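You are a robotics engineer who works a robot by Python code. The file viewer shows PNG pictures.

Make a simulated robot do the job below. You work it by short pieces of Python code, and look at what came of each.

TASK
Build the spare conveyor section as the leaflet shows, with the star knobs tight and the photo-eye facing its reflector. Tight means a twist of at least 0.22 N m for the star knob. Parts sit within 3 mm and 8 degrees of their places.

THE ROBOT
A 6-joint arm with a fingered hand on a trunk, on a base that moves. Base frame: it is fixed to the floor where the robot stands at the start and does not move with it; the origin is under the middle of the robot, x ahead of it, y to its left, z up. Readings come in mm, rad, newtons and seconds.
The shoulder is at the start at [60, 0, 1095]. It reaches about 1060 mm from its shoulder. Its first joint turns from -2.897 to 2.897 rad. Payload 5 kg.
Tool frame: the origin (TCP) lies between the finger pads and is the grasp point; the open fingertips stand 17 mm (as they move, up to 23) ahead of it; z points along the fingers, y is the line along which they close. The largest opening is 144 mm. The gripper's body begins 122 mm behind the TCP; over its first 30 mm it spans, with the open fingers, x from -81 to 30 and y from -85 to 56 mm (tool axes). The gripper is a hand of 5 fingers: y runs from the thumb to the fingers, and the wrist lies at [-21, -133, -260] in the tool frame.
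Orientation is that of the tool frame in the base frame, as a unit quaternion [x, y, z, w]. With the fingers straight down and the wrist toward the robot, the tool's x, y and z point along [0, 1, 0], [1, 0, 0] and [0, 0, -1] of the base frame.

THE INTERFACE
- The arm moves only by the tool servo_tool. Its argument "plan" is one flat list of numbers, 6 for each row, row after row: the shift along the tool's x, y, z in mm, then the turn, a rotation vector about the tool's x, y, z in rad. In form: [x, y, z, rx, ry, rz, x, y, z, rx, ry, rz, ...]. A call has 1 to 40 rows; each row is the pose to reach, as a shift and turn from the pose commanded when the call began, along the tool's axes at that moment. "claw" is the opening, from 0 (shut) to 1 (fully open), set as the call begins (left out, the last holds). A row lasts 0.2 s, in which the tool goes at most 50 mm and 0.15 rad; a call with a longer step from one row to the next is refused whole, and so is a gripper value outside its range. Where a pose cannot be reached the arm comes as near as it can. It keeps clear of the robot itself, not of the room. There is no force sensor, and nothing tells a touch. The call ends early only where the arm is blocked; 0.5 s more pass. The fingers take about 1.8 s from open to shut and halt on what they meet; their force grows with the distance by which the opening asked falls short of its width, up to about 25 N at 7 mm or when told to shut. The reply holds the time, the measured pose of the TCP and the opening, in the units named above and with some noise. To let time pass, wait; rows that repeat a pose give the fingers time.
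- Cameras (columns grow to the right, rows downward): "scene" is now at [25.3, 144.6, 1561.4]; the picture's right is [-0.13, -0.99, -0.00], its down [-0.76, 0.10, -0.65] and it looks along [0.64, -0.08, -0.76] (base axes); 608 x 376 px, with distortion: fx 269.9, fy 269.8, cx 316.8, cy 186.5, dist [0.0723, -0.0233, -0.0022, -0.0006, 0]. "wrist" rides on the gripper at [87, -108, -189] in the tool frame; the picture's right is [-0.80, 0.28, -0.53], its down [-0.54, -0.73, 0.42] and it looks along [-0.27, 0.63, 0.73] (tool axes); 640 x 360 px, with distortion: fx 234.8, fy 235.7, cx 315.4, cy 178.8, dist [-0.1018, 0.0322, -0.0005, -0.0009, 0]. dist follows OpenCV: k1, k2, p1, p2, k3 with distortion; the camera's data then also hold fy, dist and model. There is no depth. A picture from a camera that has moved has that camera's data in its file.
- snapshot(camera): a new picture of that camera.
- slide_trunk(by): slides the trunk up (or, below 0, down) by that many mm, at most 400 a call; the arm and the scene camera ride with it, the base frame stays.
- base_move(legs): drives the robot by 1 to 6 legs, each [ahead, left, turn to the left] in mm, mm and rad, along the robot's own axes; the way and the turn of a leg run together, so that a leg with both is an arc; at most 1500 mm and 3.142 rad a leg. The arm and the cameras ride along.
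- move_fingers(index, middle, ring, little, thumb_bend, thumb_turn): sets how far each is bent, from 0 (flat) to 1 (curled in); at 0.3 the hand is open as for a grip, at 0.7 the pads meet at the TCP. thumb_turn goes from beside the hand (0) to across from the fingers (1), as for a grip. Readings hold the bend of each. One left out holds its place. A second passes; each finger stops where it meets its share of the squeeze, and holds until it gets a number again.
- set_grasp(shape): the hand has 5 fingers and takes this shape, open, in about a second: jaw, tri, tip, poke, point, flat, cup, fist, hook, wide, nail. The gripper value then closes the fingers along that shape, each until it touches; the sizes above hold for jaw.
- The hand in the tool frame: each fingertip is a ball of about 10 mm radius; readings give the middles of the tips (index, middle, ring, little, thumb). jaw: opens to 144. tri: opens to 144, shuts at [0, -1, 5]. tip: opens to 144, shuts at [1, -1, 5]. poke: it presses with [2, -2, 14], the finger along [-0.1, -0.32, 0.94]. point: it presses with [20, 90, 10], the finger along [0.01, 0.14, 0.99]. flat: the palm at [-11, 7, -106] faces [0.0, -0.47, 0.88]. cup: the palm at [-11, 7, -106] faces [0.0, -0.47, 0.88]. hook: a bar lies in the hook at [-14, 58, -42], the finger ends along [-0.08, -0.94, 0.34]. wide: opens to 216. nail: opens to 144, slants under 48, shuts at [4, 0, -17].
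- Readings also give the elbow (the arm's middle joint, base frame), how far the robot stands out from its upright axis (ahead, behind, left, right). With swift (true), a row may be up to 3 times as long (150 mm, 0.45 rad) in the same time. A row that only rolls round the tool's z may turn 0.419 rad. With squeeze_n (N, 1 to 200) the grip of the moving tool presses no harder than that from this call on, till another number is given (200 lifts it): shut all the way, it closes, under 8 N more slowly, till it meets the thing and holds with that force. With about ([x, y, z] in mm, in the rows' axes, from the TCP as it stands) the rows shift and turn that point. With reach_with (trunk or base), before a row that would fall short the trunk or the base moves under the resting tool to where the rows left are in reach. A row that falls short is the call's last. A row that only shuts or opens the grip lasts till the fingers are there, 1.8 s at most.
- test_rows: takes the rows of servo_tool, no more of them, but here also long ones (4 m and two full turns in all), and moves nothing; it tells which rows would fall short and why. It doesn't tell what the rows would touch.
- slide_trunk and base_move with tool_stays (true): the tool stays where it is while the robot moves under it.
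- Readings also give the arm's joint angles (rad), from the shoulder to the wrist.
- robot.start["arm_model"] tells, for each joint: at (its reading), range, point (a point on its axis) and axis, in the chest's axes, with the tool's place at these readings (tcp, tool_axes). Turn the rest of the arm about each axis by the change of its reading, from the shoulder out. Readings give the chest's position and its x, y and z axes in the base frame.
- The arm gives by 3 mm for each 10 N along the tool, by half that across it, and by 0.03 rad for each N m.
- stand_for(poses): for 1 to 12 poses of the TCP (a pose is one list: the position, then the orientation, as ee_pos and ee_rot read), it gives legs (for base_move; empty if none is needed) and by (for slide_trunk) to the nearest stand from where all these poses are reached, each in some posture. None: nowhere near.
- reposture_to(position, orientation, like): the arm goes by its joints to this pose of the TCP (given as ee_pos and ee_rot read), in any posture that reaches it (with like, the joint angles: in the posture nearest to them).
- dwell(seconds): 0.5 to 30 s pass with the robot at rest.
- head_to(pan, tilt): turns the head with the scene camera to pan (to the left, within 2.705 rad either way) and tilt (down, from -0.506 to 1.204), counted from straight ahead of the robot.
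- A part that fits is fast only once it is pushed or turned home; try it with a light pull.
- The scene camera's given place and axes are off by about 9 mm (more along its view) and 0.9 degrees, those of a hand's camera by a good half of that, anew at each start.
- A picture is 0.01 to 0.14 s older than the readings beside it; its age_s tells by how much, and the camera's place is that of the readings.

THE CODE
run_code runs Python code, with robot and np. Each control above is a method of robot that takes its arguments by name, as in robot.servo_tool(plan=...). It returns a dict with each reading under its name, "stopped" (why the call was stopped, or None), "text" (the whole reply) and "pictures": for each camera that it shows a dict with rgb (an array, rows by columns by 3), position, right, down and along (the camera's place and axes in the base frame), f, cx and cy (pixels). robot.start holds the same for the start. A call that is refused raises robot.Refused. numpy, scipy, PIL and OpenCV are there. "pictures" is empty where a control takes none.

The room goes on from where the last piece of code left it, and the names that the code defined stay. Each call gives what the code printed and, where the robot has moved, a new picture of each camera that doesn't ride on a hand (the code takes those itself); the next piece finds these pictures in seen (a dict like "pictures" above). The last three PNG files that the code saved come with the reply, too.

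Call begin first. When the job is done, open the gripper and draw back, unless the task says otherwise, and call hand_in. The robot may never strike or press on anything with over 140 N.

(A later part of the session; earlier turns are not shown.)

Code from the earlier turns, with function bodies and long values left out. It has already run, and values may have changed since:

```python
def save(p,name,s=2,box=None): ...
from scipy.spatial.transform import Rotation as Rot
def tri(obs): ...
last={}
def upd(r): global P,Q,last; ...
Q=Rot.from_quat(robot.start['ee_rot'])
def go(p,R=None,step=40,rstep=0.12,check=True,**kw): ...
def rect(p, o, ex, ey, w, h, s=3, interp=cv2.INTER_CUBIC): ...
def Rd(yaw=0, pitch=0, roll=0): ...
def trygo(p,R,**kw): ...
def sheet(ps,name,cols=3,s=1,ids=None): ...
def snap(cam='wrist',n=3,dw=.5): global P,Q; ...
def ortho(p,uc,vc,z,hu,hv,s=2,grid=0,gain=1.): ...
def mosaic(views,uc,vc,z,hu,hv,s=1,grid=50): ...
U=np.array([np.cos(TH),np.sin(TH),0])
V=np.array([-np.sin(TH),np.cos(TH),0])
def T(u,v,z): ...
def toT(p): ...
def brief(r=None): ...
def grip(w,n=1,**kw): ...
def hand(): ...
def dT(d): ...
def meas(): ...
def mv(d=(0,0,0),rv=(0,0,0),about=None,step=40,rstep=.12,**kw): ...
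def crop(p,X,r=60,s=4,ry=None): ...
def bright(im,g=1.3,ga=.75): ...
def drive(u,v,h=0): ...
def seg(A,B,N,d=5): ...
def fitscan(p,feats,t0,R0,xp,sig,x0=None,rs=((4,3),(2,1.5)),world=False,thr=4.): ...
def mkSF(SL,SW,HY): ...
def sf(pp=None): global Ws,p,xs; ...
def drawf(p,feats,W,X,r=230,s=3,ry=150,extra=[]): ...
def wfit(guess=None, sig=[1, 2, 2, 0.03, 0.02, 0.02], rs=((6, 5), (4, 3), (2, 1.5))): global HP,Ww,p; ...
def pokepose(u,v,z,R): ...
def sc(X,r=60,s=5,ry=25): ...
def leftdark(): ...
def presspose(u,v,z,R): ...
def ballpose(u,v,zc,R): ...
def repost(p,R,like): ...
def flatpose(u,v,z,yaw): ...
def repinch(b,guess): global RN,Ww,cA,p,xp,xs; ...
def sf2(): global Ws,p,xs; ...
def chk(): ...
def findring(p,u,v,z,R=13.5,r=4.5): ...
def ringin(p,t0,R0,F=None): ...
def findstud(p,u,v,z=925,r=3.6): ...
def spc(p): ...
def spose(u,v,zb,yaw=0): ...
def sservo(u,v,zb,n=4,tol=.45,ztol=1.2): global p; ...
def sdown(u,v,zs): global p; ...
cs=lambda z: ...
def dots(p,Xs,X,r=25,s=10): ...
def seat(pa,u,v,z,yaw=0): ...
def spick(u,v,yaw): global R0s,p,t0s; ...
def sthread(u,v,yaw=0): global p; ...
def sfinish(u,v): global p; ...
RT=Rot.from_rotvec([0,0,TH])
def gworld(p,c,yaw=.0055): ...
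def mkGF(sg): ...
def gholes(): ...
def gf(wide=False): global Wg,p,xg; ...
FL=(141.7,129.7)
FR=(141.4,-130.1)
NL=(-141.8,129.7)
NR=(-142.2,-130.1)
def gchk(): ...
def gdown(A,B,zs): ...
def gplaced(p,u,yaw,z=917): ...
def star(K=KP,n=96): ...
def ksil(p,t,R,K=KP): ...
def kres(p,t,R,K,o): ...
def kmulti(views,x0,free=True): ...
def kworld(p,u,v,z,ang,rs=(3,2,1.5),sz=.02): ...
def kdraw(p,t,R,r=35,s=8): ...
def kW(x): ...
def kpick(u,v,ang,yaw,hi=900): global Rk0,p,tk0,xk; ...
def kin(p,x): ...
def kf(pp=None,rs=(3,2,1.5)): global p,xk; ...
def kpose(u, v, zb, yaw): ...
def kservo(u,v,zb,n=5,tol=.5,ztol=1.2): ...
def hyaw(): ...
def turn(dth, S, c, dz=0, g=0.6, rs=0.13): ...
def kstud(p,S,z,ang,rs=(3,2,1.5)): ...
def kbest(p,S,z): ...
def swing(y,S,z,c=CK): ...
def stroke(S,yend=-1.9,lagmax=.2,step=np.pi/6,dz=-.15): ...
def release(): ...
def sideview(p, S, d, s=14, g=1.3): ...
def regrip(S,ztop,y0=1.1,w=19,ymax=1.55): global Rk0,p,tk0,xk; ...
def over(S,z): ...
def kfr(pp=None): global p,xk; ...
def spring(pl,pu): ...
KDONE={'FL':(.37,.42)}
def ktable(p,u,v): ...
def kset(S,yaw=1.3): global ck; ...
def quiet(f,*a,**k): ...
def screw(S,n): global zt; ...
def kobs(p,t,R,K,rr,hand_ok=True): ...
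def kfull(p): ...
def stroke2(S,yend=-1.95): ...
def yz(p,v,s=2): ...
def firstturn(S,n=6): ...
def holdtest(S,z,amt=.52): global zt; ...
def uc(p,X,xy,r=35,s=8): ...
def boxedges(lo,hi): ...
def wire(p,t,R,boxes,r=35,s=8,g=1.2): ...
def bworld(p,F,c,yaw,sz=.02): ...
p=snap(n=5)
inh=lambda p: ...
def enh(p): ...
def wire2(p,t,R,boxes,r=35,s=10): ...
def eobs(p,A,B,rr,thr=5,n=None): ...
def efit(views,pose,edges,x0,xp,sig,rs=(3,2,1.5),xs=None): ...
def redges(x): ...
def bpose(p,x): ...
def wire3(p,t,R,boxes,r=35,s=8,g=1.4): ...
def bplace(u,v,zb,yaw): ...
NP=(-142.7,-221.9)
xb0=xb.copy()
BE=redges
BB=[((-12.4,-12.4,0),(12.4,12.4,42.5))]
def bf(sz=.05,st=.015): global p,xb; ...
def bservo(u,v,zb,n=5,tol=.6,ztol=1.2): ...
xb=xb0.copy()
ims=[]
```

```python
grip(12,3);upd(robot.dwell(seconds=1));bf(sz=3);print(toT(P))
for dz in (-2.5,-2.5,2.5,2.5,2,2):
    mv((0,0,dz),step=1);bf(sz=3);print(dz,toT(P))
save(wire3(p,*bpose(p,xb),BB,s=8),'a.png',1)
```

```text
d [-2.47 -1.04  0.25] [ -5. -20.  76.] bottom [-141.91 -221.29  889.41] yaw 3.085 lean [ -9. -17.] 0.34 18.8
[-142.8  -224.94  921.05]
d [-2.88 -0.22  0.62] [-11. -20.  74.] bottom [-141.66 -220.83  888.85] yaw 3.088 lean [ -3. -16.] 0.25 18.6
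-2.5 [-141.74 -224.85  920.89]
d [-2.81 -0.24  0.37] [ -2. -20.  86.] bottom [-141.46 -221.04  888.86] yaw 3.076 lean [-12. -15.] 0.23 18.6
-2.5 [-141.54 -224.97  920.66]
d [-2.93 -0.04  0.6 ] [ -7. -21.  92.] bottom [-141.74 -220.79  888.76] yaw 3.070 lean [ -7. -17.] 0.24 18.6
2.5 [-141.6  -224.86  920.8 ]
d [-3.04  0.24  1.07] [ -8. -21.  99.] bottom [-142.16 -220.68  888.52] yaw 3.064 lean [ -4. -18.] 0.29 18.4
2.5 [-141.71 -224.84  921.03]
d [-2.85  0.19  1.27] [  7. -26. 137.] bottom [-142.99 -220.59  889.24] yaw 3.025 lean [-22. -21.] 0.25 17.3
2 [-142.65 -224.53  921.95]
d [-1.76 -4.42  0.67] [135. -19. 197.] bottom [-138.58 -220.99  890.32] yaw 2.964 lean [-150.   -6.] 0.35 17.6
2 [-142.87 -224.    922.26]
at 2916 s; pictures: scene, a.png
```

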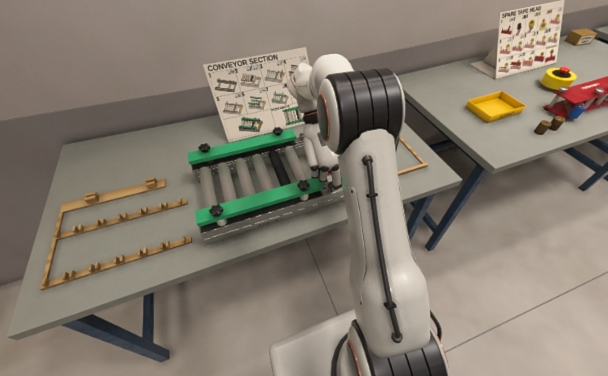

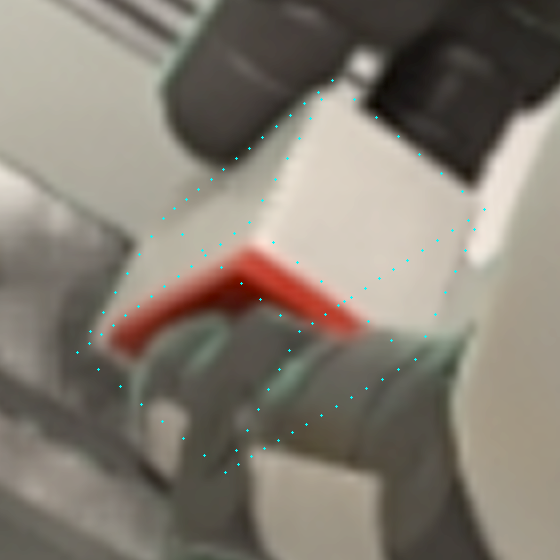

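```python
mv((0,0,-2),step=1);grip(44,3);meas();mv((0,0,60),step=12)
PV=[snap(n=6)]
go(T(-142,-222,1005),Rd(-3.0))
for X,y in [((-120,-200,1000),-2.3),((-142,-222,1010),-1.6),((-130,-290,1000),0),((-190,-230,985),0)]:
    if trygo(T(*X),Rd(y)): PV.append(snap(n=6))
REF2=[((-12.4,-12.4,0),(12.4,12.4,42.5)),((-16.3,-15,17),(-12.4,15,46.5))]
tw,Rw=T(*NP,890),RT*Rot.from_rotvec([0,0,np.pi])
sheet([wire3(v_,tw,Rw,REF2,35,7,1.1) for v_ in PV],'a.png',3)
```

```text
at 2933 s; pictures: scene, a.png
```

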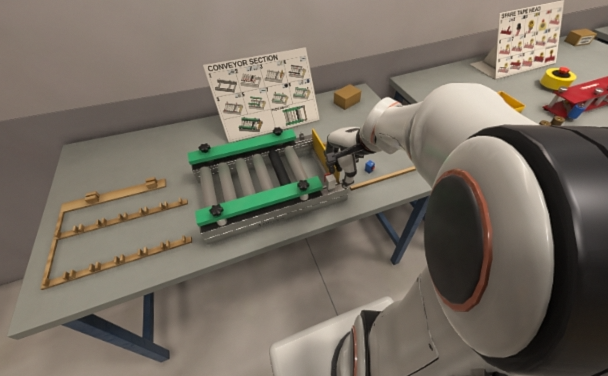

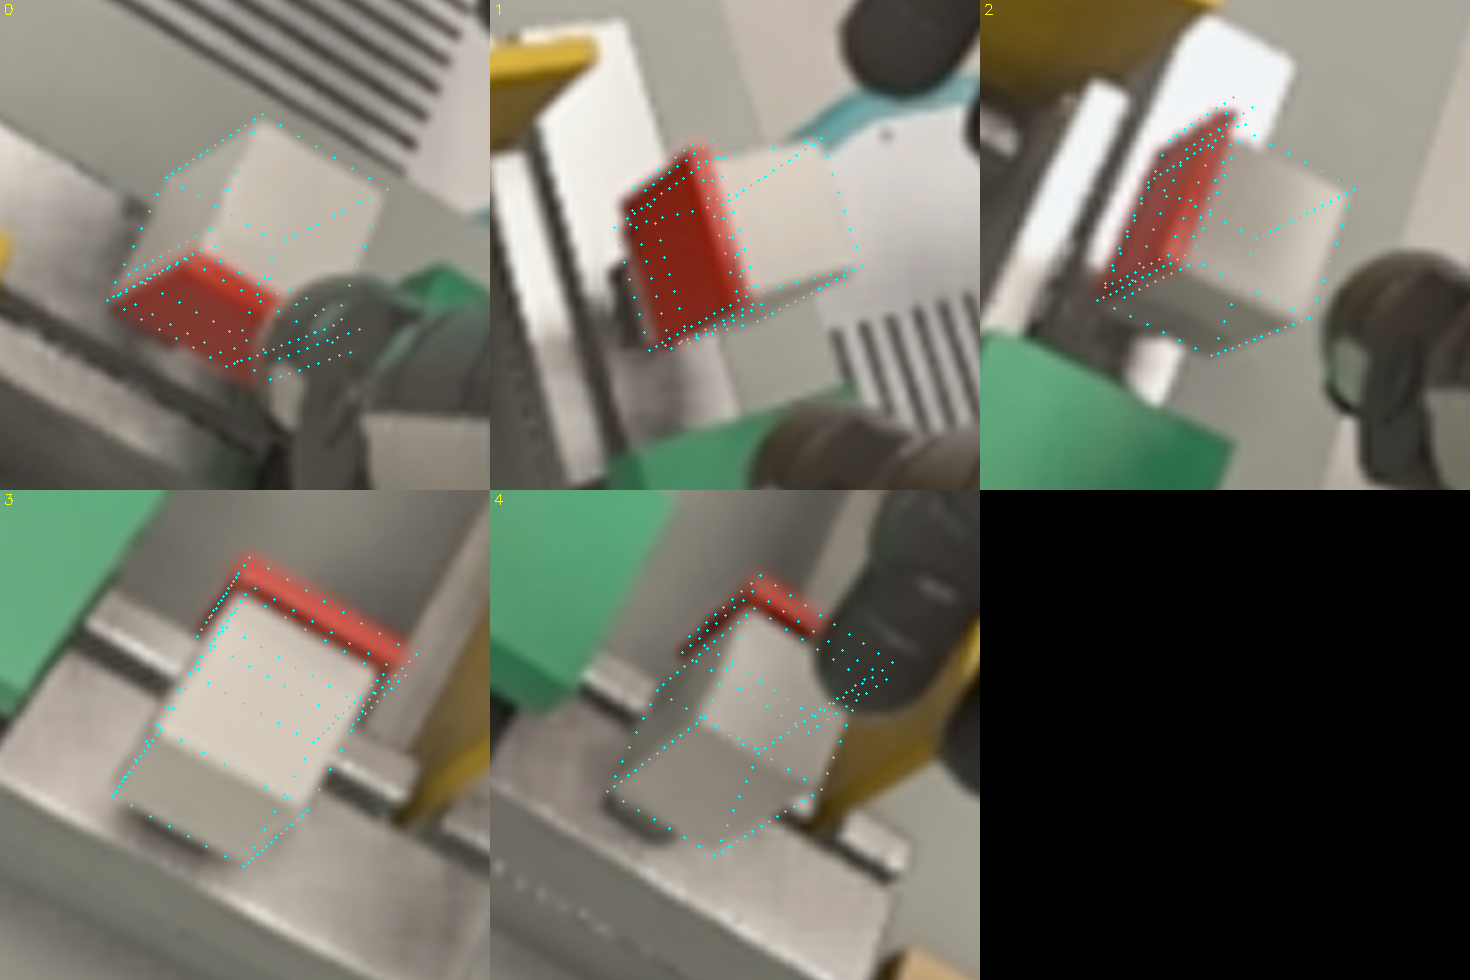

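```python
go(T(-190,-230,1010),Rd(0));go(T(-100,-400,1010),Rd(0))
upd(robot.slide_trunk(by=-124,tool_stays=True)) if False else None
drive(-800,-100,0)
go(T(-150,-400,1120),Rd(0));upd(robot.slide_trunk(by=-124));drive(-780,-400,0);upd(robot.head_to(pan=0,tilt=.75))
EV=[]
for X,y in [((-120,-500,980),0),((-130,-470,880),0),((0,-510,920),0),((-130,-360,900),-1.4),((-30,-520,900),1.0)]:
    go(T(*toT(P)[:2],980),Q);
    if trygo(T(X[0],X[1],980),Rd(y)) and trygo(T(*X),Rd(y)): EV.append(snap(n=5))
X0=T(-52,-422,820)
sheet([bright(crop(v_,X0,35,8)[0],1.1) for v_ in EV],'a.png',3)
```

```text
base [-799.147, -101.07, -0.014] None
base [-781.054, -399.472, -0.011] None
at 2966 s; pictures: scene, a.png
```

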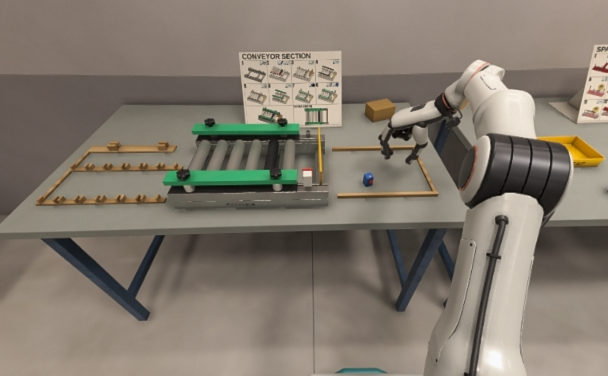

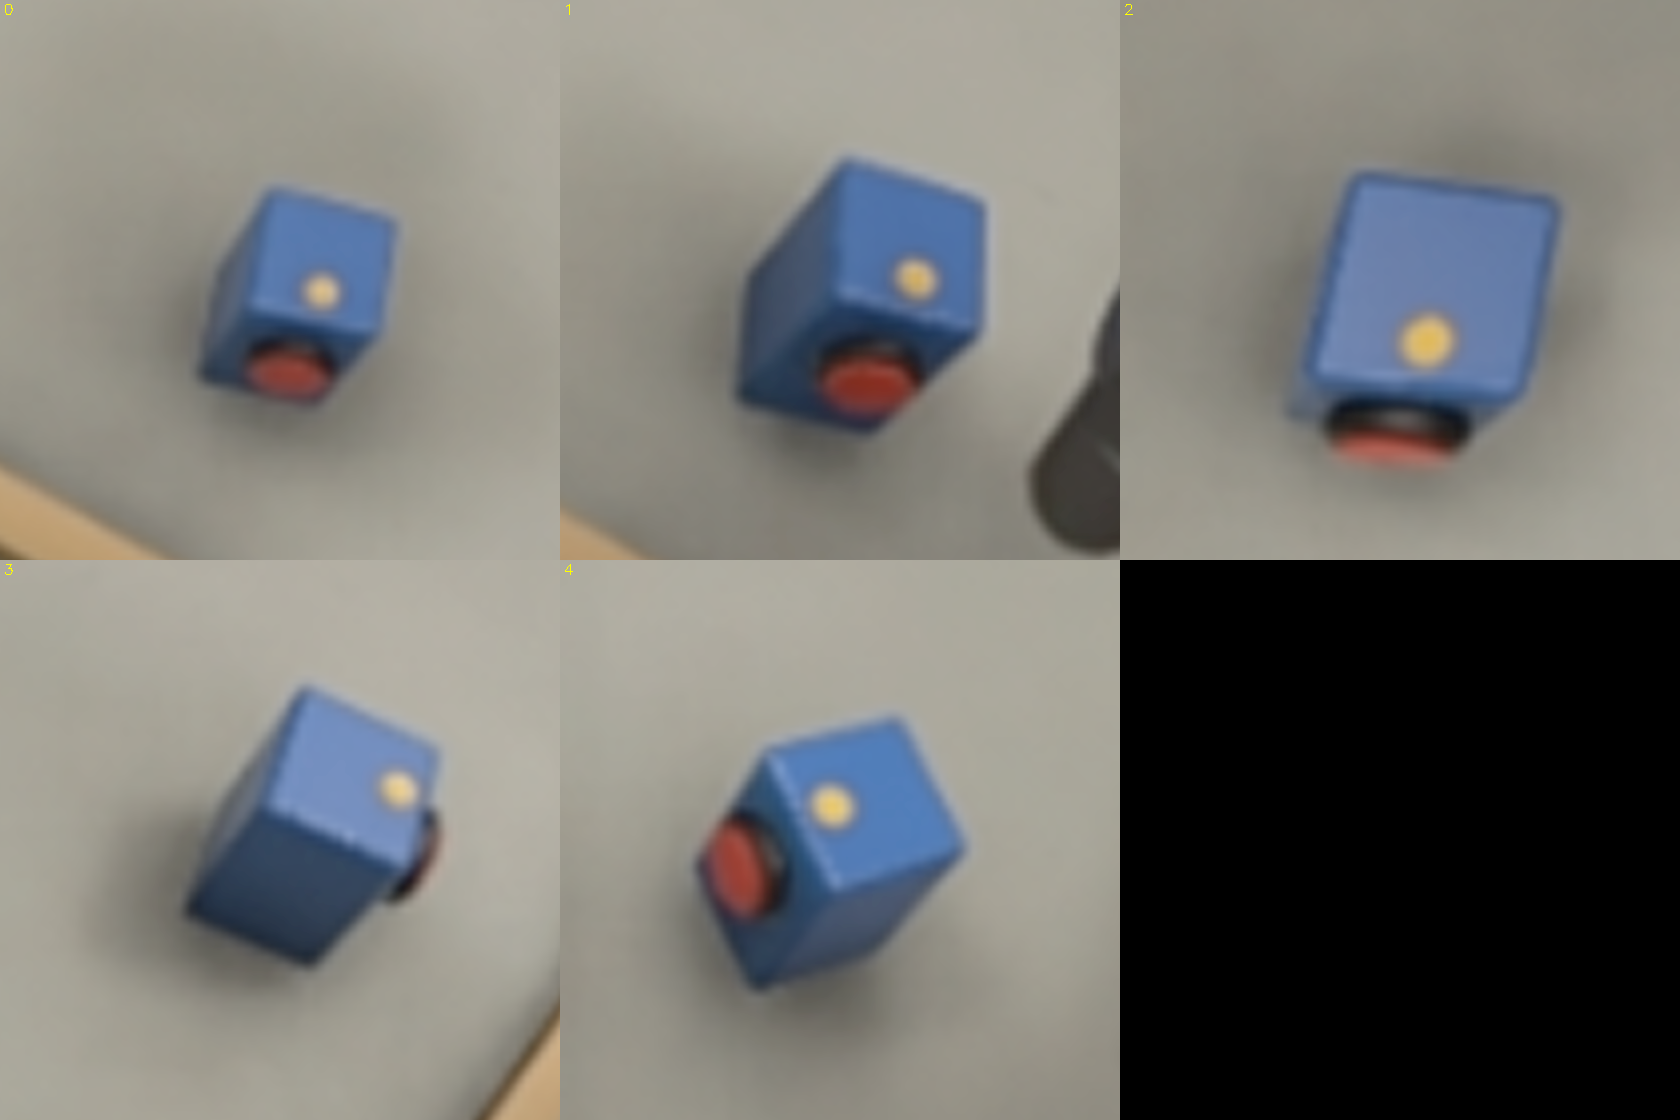

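```python
pts={'A':{0:(270,186),1:(285,153),2:(228,170),3:(262,250)},'B':{0:(400,216),1:(428,200),2:(445,198),3:(303,122),4:(342,153)},'C':{0:(380,335),1:(425,330),2:(405,397),3:(443,188),4:(278,330)},'D':{0:(245,305),1:(270,300),2:(182,380),3:(410,305),4:(205,187)},
'led':{0:(322,291),1:(356,278),2:(307,342),3:(398,229),4:(273,246)},'lens':{0:(289,377),1:(308,387),4:(177,310)},'Db':{0:(196,378),1:(174,398),3:(312,410),4:(135,305)}}
pts['A'][4]=(342,153);pts['B'][4]=(408,288)
res={}
for k,v in pts.items():
    X,e=tri([(EV[i],uc(EV[i],X0,xy)) for i,xy in v.items()]);res[k]=toT(X);print(k,toT(X),e)
c=np.mean([res[k] for k in 'ABCD'],0);d=res['A']+res['B']-res['C']-res['D'];ye=np.arctan2(d[1],d[0]);print(c,ye)
for k in res: print(k,Rot.from_rotvec([0,0,-ye]).apply(res[k]-c))
```

```text
A [ -47.84 -409.91  841.71] [0.8, 0.5, 0.3, 0.8, 0.4]
B [ -38.68 -433.63  841.58] [0.7, 0.2, 0.5, 0.3, 1.0]
C [ -61.95 -442.19  841.99] [0.3, 0.4, 0.4, 0.3, 0.1]
D [ -71.21 -418.96  841.75] [0.2, 0.9, 0.1, 0.7, 0.4]
led [ -61.42 -428.71  843.06] [0.4, 0.2, 0.2, 0.3, 0.5]
lens [ -72.24 -432.68  827.76] [0.3, 0.3, 0.2]
Db [ -70.25 -418.72  801.22] [0.2, 0.5, 0.0, 0.4]
[ -54.92 -426.17  841.76] 0.36102652435246874
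A [12.37 12.71 -0.04]
B [ 12.56 -12.71  -0.18]
C [-12.23 -12.5    0.24]
D [-12.7   12.5   -0.01]
led [-6.97 -0.08  1.31]
lens [-18.5    0.03 -14.  ]
Db [-11.71  12.39 -40.54]
at 2966 s; pictures: none, as the robot has not moved
```

```python
def eedges(x):
    a,H=x[6],x[7]
    return [(np.array(A,float),np.array(B,float)) for A,B in [((a,-a+2,H),(a,a-2,H)),((a-2,-a,H),(-a+4,-a,H)),((a,a,2),(a,a,H-3)),((a-2,a,0),(-a+2,a,0)),((-a,a-1,0),(-a,a-7,0))]]
ce=np.array([-54.9,-426.2]);Rg=Rd(ye);off=Rg.apply([0,-3,0])
go(T(-30,-520,930),Rd(1.0));grip(50,1);go(T(*ce,920)+off,Rg);go(T(*ce,868)+off,Rg,step=15);meas()
go(T(*ce,832.7)+off,Rg,step=8);p=snap(n=5)
wpose=lambda p,x:(T(*ce,800.3)+dT(x[:3]),RT*Rot.from_rotvec([x[3],x[4],ye+x[5]]))
xw0=np.array([0,0,0,0,0,0,12.5,41.5]);SW=[3,3,.3,.002,.002,.05,.2,.5]
x,info,m=efit([p],wpose,eedges,xw0,xw0,SW);print(x,info,m,toT(P))
EB=[((-12.5,-12.5,0),(12.5,12.5,41.5))]
im0=wire3(p,*wpose(p,x),EB,40,8,1.1)
e=toT(wpose(p,x)[0]+off)-toT(P);e[2]=832.7-toT(P)[2];print(e)
if np.abs(e).max()>.9: mv(e*.8,step=1)
grip(36,2);grip(20,3);upd(robot.dwell(seconds=1.5));hand()
pa=snap(n=5);x,info,m=efit([pa],wpose,eedges,x,xw0,[3,3,.3,.02,.02,.05,.2,.5]);print(x,info,m,toT(P))
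t,R=wpose(pa,x);tb1=pa['Q'].inv().apply(t-pa['P']);Rb0=pa['Q'].inv()*R;print(tb1,Rb0.apply([0,0,1.]))
xb=np.array([0,0,0,0,0,0,x[6],x[7]]);xb0=xb.copy();BE=eedges;BB=EB
mv((0,0,40),step=8);bf()
sheet([im0,wire3(pa,t,R,EB,40,8,1.1),wire3(p,*bpose(p,xb),EB,40,8,1.1)],'a.png',3)
```

```text
[-0.17 -0.1  -0.03 -0.   -0.    0.01 12.29 41.34] [(13, 0.0), (12, 0.0), (24, -0.1), (13, -0.0), (3, -0.0)] 0.13 [ -58.46 -427.97  833.54]
[ 0.59  0.61 -0.84]
tri 26.0 [0.63, 0.63, 1.0, 1.0, 0.63, 1.0] [[12.1, 23.0, 6.6], [-12.8, 22.9, 4.8], [-36.2, -7.6, -91.4], [-52.3, -7.6, -100.1], [-0.2, -23.9, 3.9]]
[-0.65 -1.37 -0.02 -0.01  0.    0.02 12.3  41.53] [(13, -0.0), (10, -0.1), (24, -0.0), (13, -0.0), (3, -0.0)] 0.07 [ -58.47 -427.97  833.5 ]
[-0.55  2.91 33.21] [ 0.  0. -1.]
d [-0.07  0.06  0.  ] [-1. -3. -2.] bottom [ -53.87 -428.43  839.9 ] yaw 0.379 lean [ 2. 10.] 0.06 26.0
at 2979 s; pictures: scene, a.png
```

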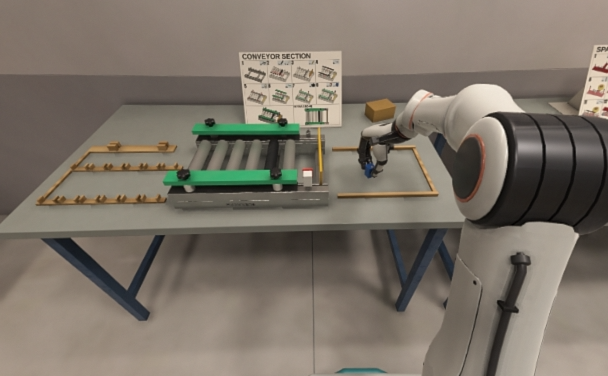

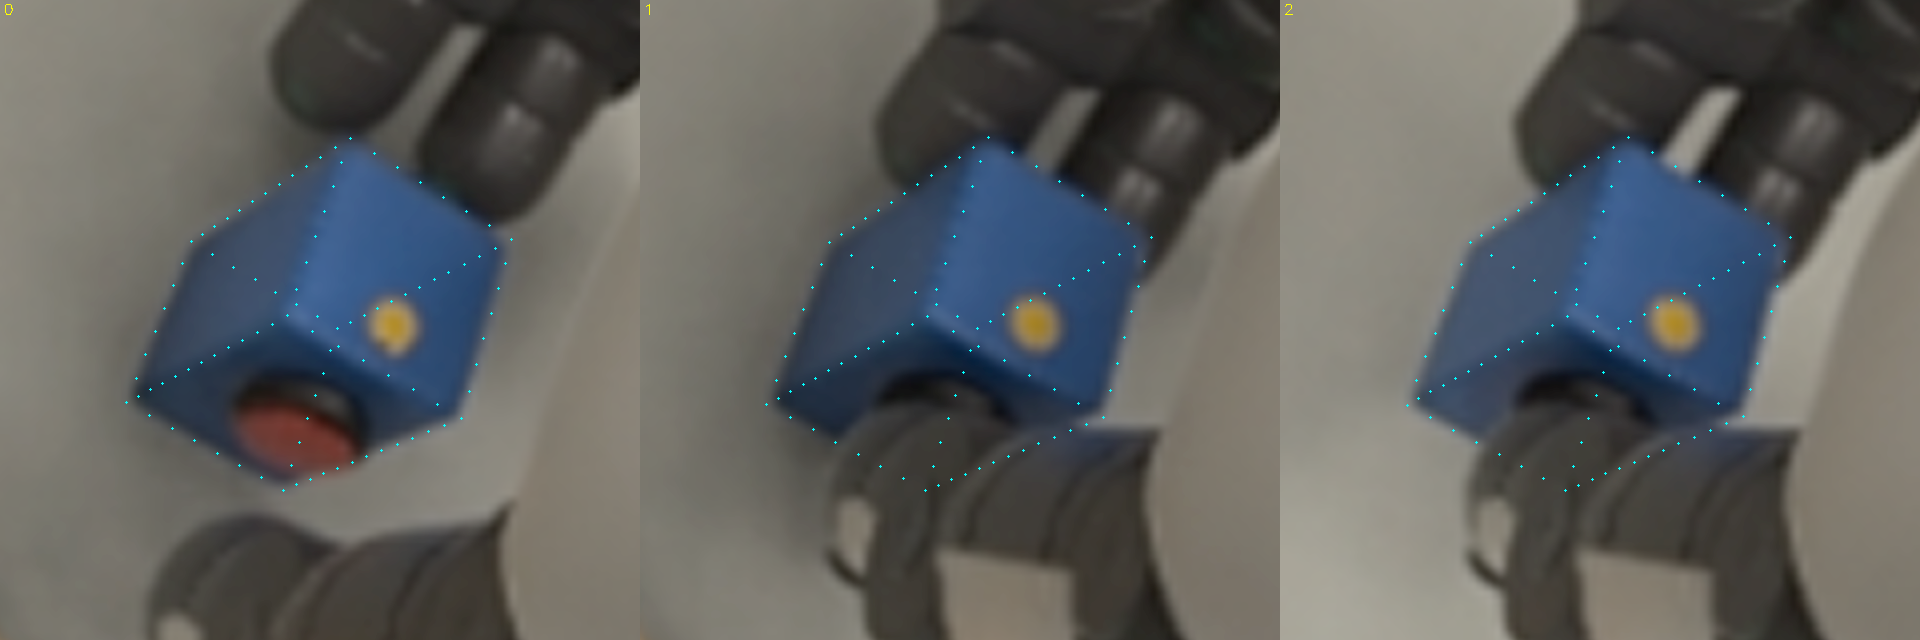

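```python
go(T(-55,-427,1020),Rd(0))
drive(-781,-230,0);drive(-560,-230,0);upd(robot.head_to(pan=0,tilt=.7));bf()
PV=[]
for X in [(165,-280,960),(150,-250,935),(141,-222,945)]:
    go(*bplace(*X,0),step=20);PV.append(snap(n=6))
sheet([ortho(v_,141,-222,900,20,20,12,5,1.) for v_ in PV],'a.png',3);bf();brief()
```

```text
base [-780.059, -226.982, -0.01] None
base [-559.622, -230.108, -0.01] None
d [ 0.14 -0.09 -0.  ] [  1.  -3. -14.] bottom [ 165.87 -254.43  989.05] yaw 0.031 lean [6. 4.] 0.08 25.3
d [ 0.01  0.01 -0.  ] [-1. -1. -4.] bottom [ 141.16 -223.14  942.71] yaw -0.010 lean [-4. -4.] 0.05 26.2
t 2989.9 T [ 138.   -222.74  975.91] w 26.2 q [0.01, 0.17, 0.0, 1.69, -0.19, 0.74, -0.18]
at 2990 s; pictures: scene, a.png
```

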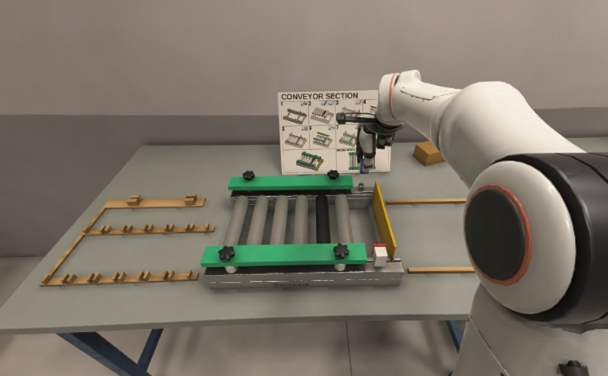

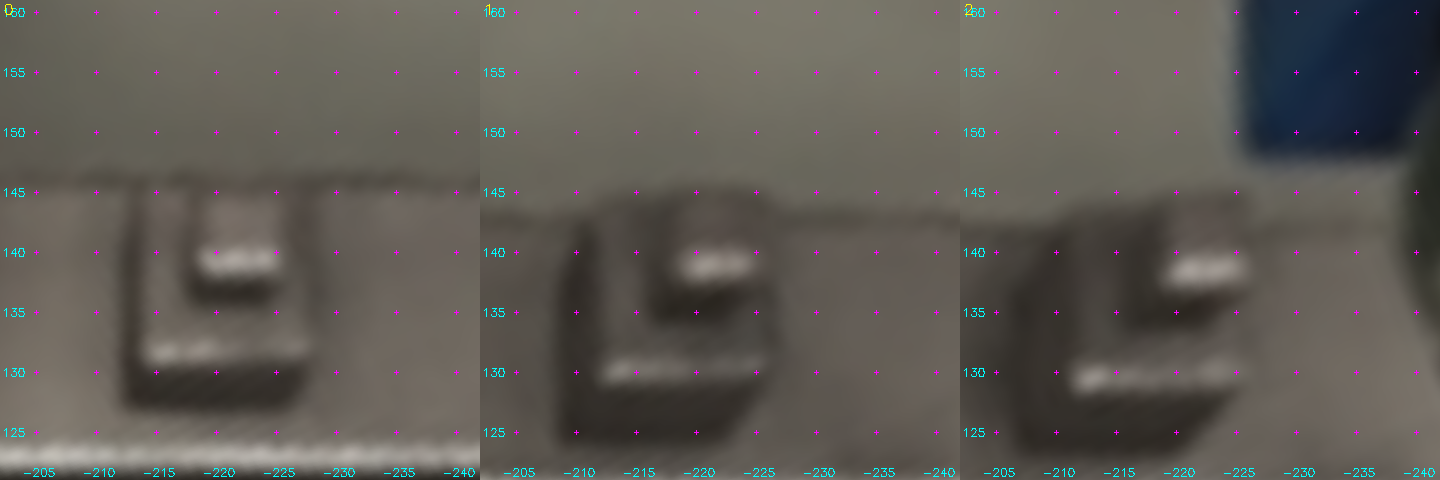

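```python
FP=(141.3,-222.0)
go(*bplace(*FP,920,0),step=8)
print(bservo(*FP,904));ims=[wire3(p,*bpose(p,xb),BB,s=6,g=1.2)]
for i in range(3):
    b=toT(bpose(p,xb)[0]);mv(((FP[0]-b[0])*.5,(FP[1]-b[1])*.5,-3),step=1);bf(sz=2,st=.03);ims.append(wire3(p,*bpose(p,xb),BB,s=6,g=1.2))
sheet(ims,'a.png',4);hand()
```

```text
d [-0.04 -0.21 -0.  ] [  6.  -3. -10.] bottom [ 141.93 -221.68  920.2 ] yaw 0.005 lean [4. 8.] 0.1 25.7
d [ 0.4  -1.71 -0.  ] [ 43.   3. -30.] bottom [ 141.25 -221.31  904.01] yaw 0.026 lean [41.  1.] 0.2 25.8
d [ 0.56 -0.96 -0.  ] [22.  8. -7.] bottom [ 140.54 -222.    902.95] yaw 0.003 lean [20. -3.] 0.16 25.8
d [ 0.62 -1.99 -0.01] [ 50.   4. -17.] bottom [ 140.91 -220.86  904.48] yaw 0.012 lean [48.  1.] 0.21 25.7
d [ 0.64 -2.24 -0.01] [ 57.   5. -16.] bottom [ 140.66 -220.83  904.48] yaw 0.011 lean [55.  0.] 0.2 25.7
d [ 0.92 -2.15 -0.01] [55. 11. -6.] bottom [ 140.96 -221.39  904.34] yaw 0.001 lean [52. -8.] 0.24 25.7
False
d [ 1.2  -2.05 -0.76] [51. 14. 25.] bottom [ 140.69 -222.46  902.43] yaw -0.029 lean [ 48. -11.] 0.32 22.9
d [ 0.13 -1.    1.86] [37. 21.  7.] bottom [ 142.56 -222.69  896.99] yaw -0.012 lean [ 36. -16.] 0.18 22.2
d [ 1.26 -0.7   1.8 ] [42. 49. -5.] bottom [ 142.99 -223.62  892.91] yaw -0.000 lean [ 38. -44.] 0.2 22.3
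tri 22.3 [0.65, 0.64, 1.0, 1.0, 0.64, 1.0] [[12.1, 19.2, 5.1], [-11.3, 19.4, 4.9], [-34.9, -7.1, -90.6], [-51.7, -7.9, -99.1], [0.0, -21.4, 3.9]]
at 3003 s; pictures: scene, a.png
```

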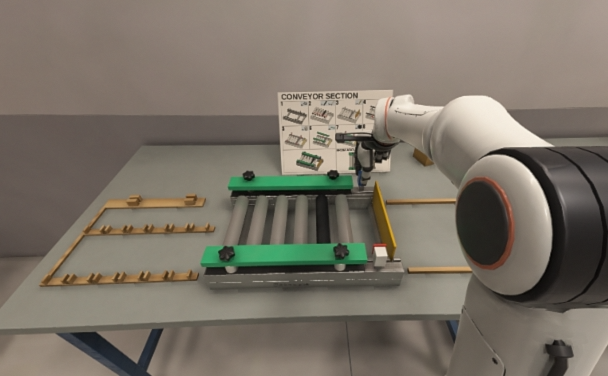

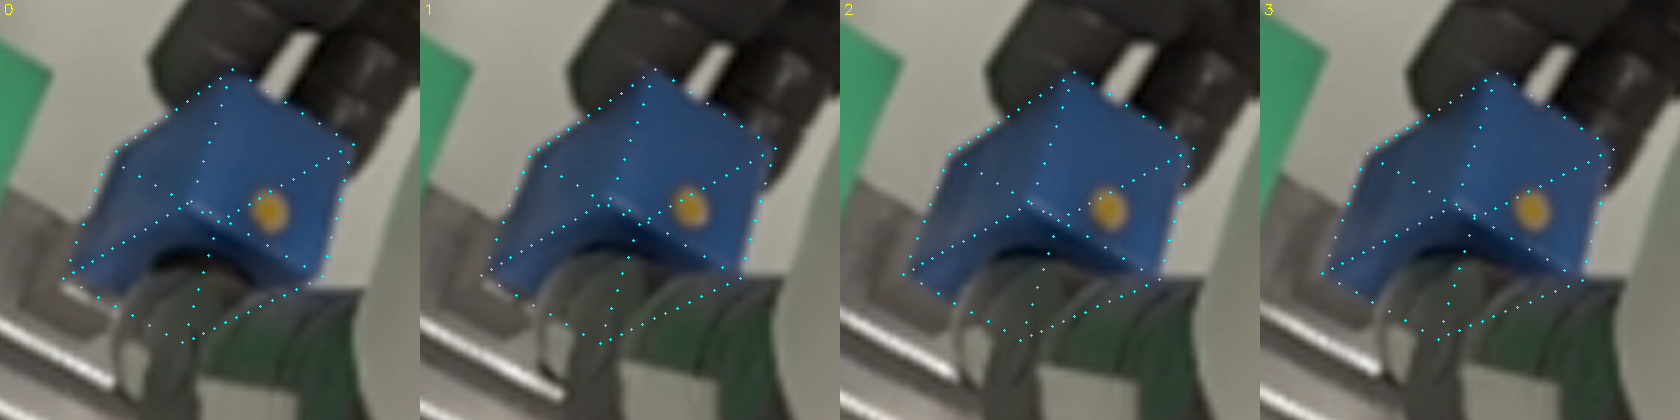

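```python
grip(13,3);upd(robot.dwell(seconds=1));bf(sz=3,st=.03);print(toT(P))
for dz in (-2.5,-2.5,-2.5,-2.5):
    mv((0,0,dz),step=1);bf(sz=3,st=.03);print(dz,toT(P))
save(wire3(p,*bpose(p,xb),BB,s=8,g=1.2),'a.png',1)
```

```text
d [ 1.19 -0.22  2.44] [50. 46. -5.] bottom [ 143.13 -223.75  892.45] yaw 0.001 lean [ 48. -41.] 0.22 20.0
[ 140.23 -224.18  928.09]
d [ 0.93 -0.05  2.69] [ 52.  40. -11.] bottom [ 143.1  -222.79  888.4 ] yaw 0.007 lean [ 49. -35.] 0.24 20.0
-2.5 [ 139.99 -222.97  924.29]
d [0.74 0.01 2.8 ] [ 52.  37. -12.] bottom [ 142.4  -223.16  887.42] yaw 0.008 lean [ 49. -32.] 0.21 20.0
-2.5 [ 139.21 -223.15  923.41]
d [ 0.64 -0.42  2.09] [ 23.  29. -11.] bottom [ 142.18 -223.45  886.76] yaw 0.008 lean [ 18. -23.] 0.22 19.4
-2.5 [ 139.38 -223.34  922.04]
d [ 0.34 -0.21  2.84] [ 27.  32. -17.] bottom [ 142.72 -224.02  885.85] yaw 0.013 lean [ 21. -26.] 0.27 19.4
-2.5 [ 139.65 -223.59  921.87]
at 3010 s; pictures: scene, a.png
```

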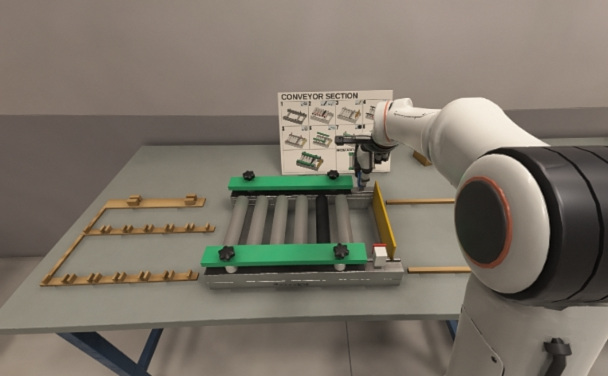

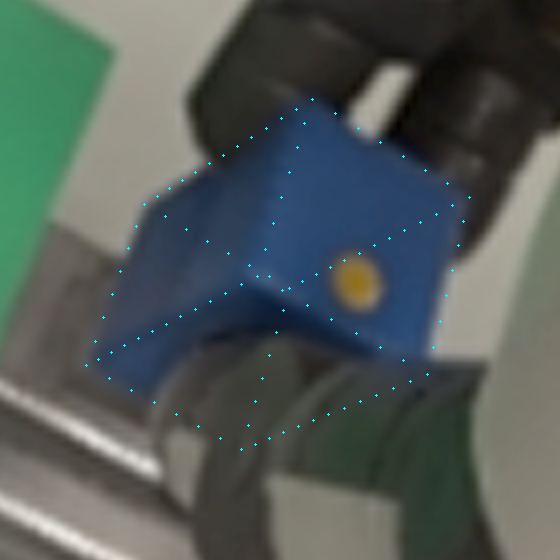

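```python
for dz in (-2,3,3,2,2):
    mv((0,0,dz),step=1);meas();print(dz,toT(P),last['width'])
mv((0,0,-3.5),step=1);grip(46,3);meas();mv((0,0,60),step=12)
QV=[snap(n=6)]
for X,y in [((150,-290,1000),0),((60,-260,990),0),((130,-150,1010),-1.4),((150,-320,990),1.0)]:
    go(T(*toT(P)[:2],1010),Q)
    if trygo(T(X[0],X[1],1010),Rd(y)) and trygo(T(*X),Rd(y)): QV.append(snap(n=6))
tw,Rw=T(*FP,890),RT
sheet([wire3(v_,tw,Rw,EB,35,7,1.2) for v_ in QV],'a.png',3)
```

```text
-2 [ 140.63 -223.26  921.94] 19.4
3 [ 140.42 -223.26  922.34] 19.4
3 [ 140.19 -223.87  922.63] 19.3
2 [ 139.26 -222.61  922.4 ] 19.1
2 [ 139.3  -222.19  922.86] 19.2
at 3038 s; pictures: scene, a.png
```

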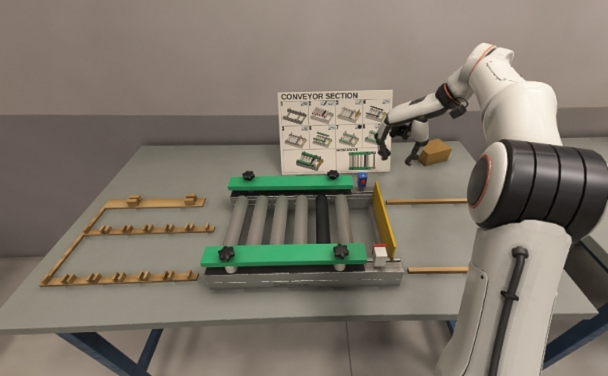

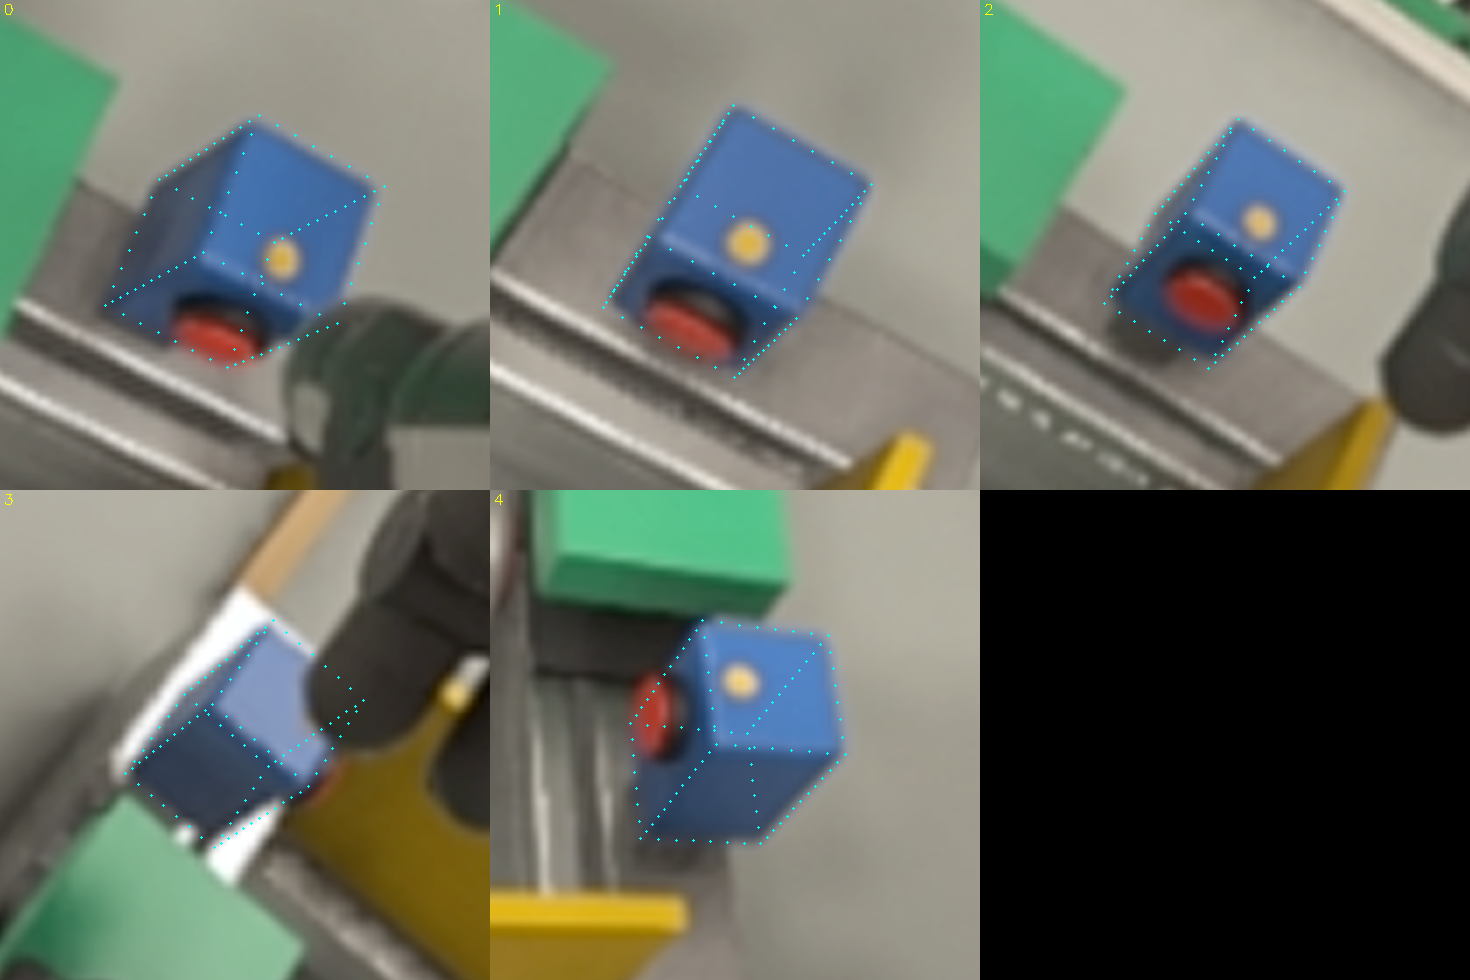

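```python
go(T(150,-320,1030),Rd(1.0));go(T(150,-290,1030),Rd(0))
FV=[]
go(T(290,-400,1000),Rd(0));LV=snap(n=8)
go(T(200,-330,1060),Rd(0));FV.append(snap(n=4))
for X in [(190,-100,1100),(190,60,1100)]:
    if trygo(T(*X),Rd(0)): FV.append(snap(n=4))
go(T(150,-200,1100),Rd(0));drive(-800,-150,0)
for X in [(-60,40,1100),(-60,-120,1100),(-60,-330,1100)]:
    if trygo(T(*X),Rd(0)): FV.append(snap(n=4))
m_=mosaic(FV,0,-45,918,190,270,2,50)
up=dT((.5,0,.866));lf=rect(LV,T(307,-150,803)+up*100,-V,-up,225,100,4.8)
sheet([m_,bright(lf,1.1)],'a.png',1)
for S,k in ((FL,'FL'),(FR,'FR'),(NL,'NL'),(NR,'NR')):
    v_=min(FV,key=lambda v:np.linalg.norm(toT(v['position'])[:2]-np.array(S)+[30,0]));r=kbest(v_,S,938.6);print(k,r,round(r[0][3]%(np.pi/3),2),round(KDONE[k][0]%(np.pi/3),2))
```

```text
base [-798.273, -150.224, -0.014] None
FL (array([142.29, 130.14, 935.08,   0.4 ]), 95, 0.09) 0.4 0.41
FR (array([ 143.06, -132.43,  933.69,    0.34]), 95, 0.14) 0.34 0.34
NL (array([-141.64,  129.98,  937.93,    0.39]), 93, 0.11) 0.39 0.4
NR (array([-141.52, -132.03,  931.95,    0.18]), 95, 0.18) 0.18 0.18
at 3062 s; pictures: scene, a.png
```

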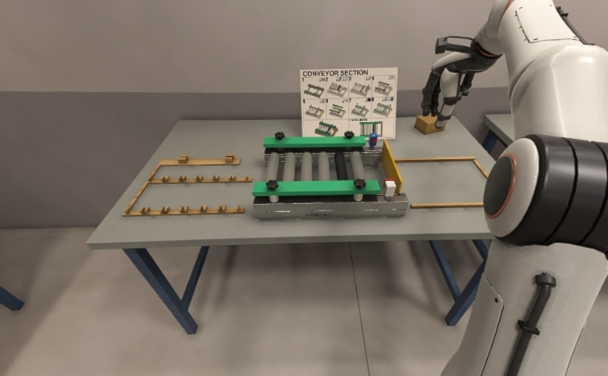

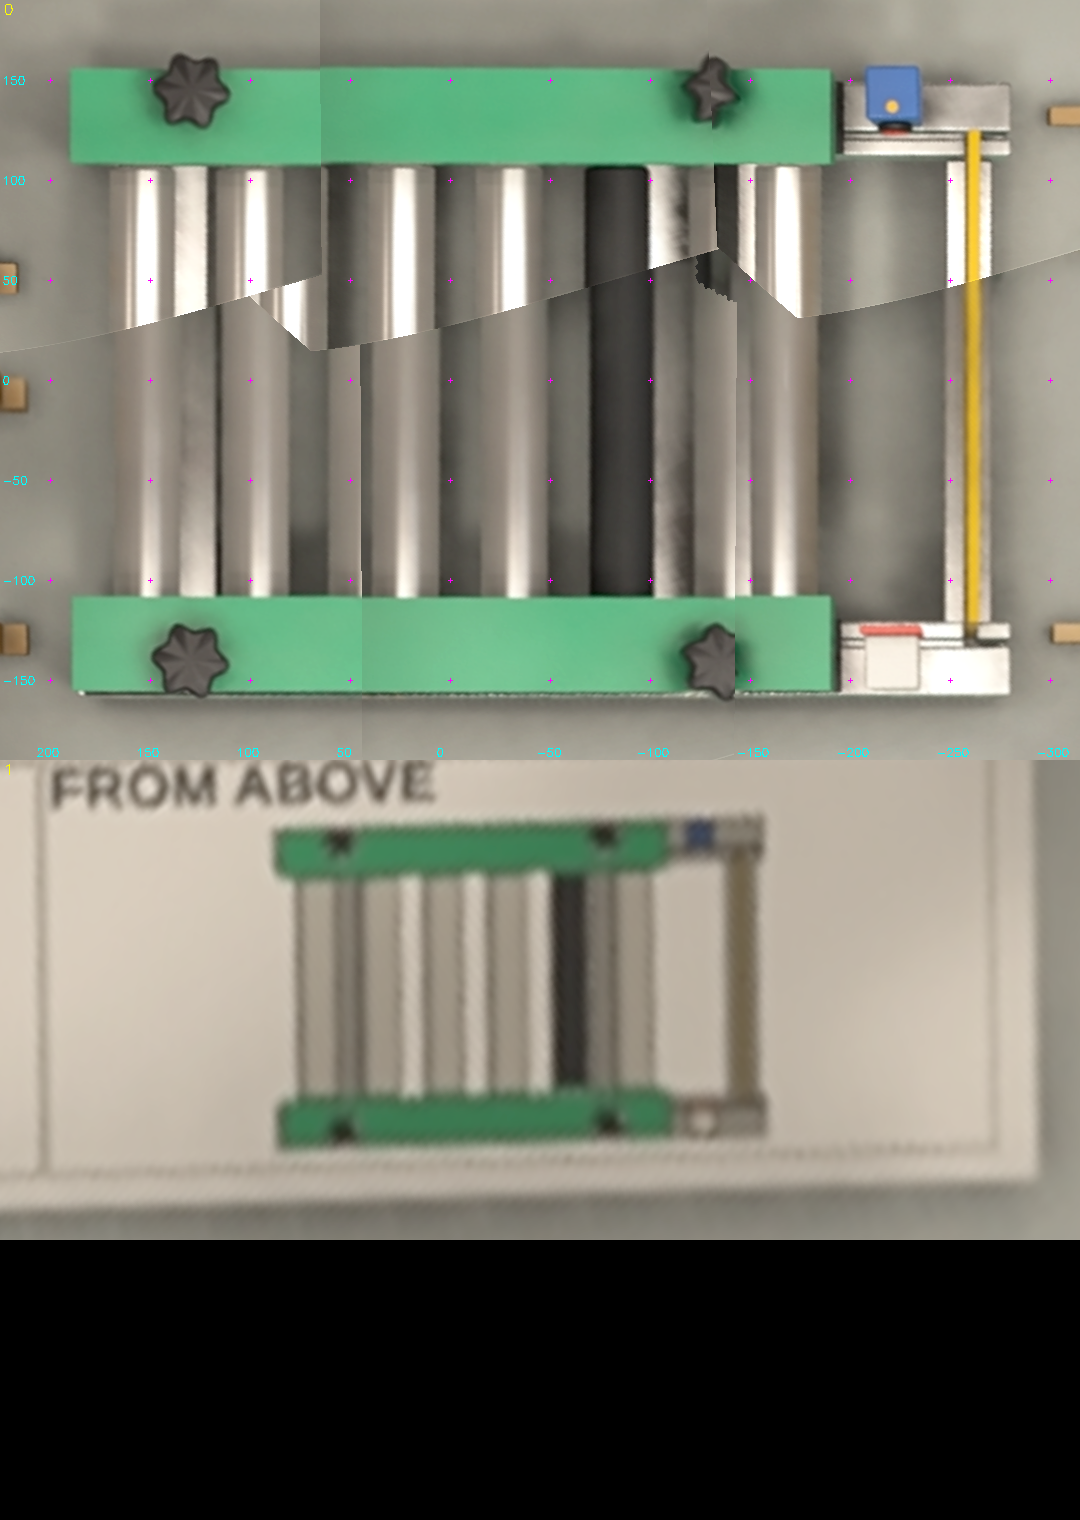

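```python
grip(144,3)
drive(-1050,-150,0)
upd(robot.head_to(pan=0.05,tilt=.6));upd(robot.dwell(seconds=3));brief();hand()
save(sc(T(0,-40,880),110,5,60),'a.png',1)
```

```text
base [-1050.903, -150.961, -0.014] None
t 3073.4 T [-313.69 -330.04 1102.4 ] w 136.1 q [0.34, 0.4, 0.0, 1.06, -0.11, 1.26, -0.75] 
tri 136.1 [0.31, 0.3, 0.95, 0.96, 0.33, 0.98] [[12.2, 81.2, 5.7], [-13.4, 80.8, 6.1], [-35.3, -10.0, -78.8], [-51.1, -12.1, -88.5], [-0.5, -83.4, 3.0]]
at 3073 s; pictures: scene, a.png
```

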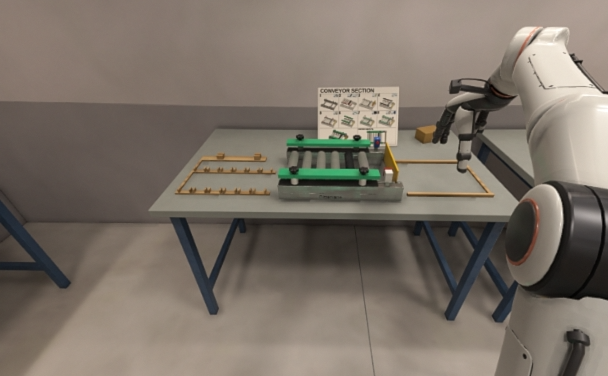

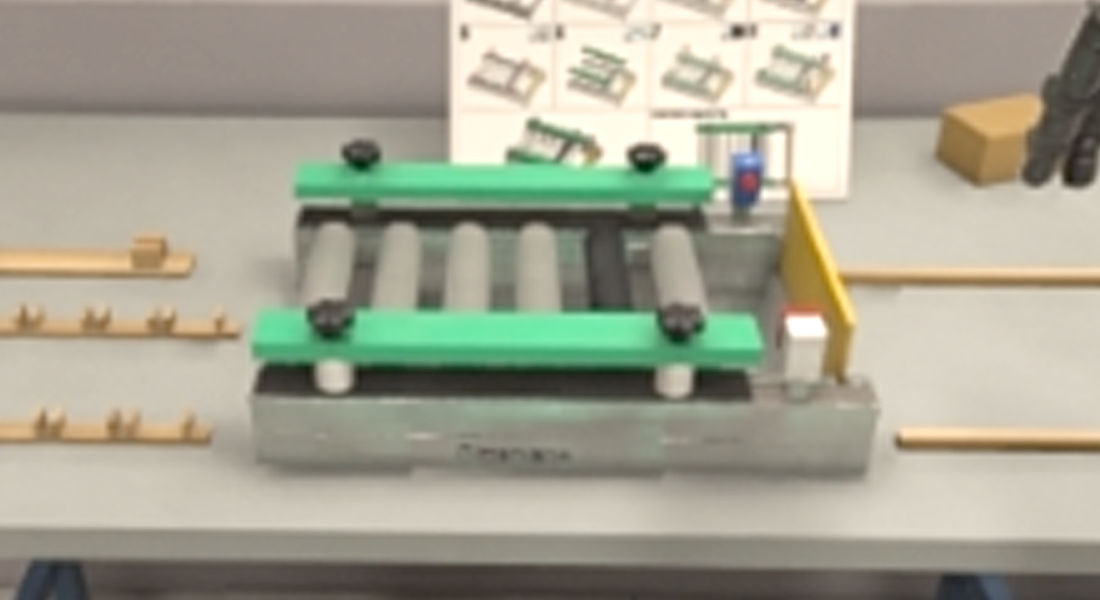

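Request:
hand_in()

```text
Handed in.
```

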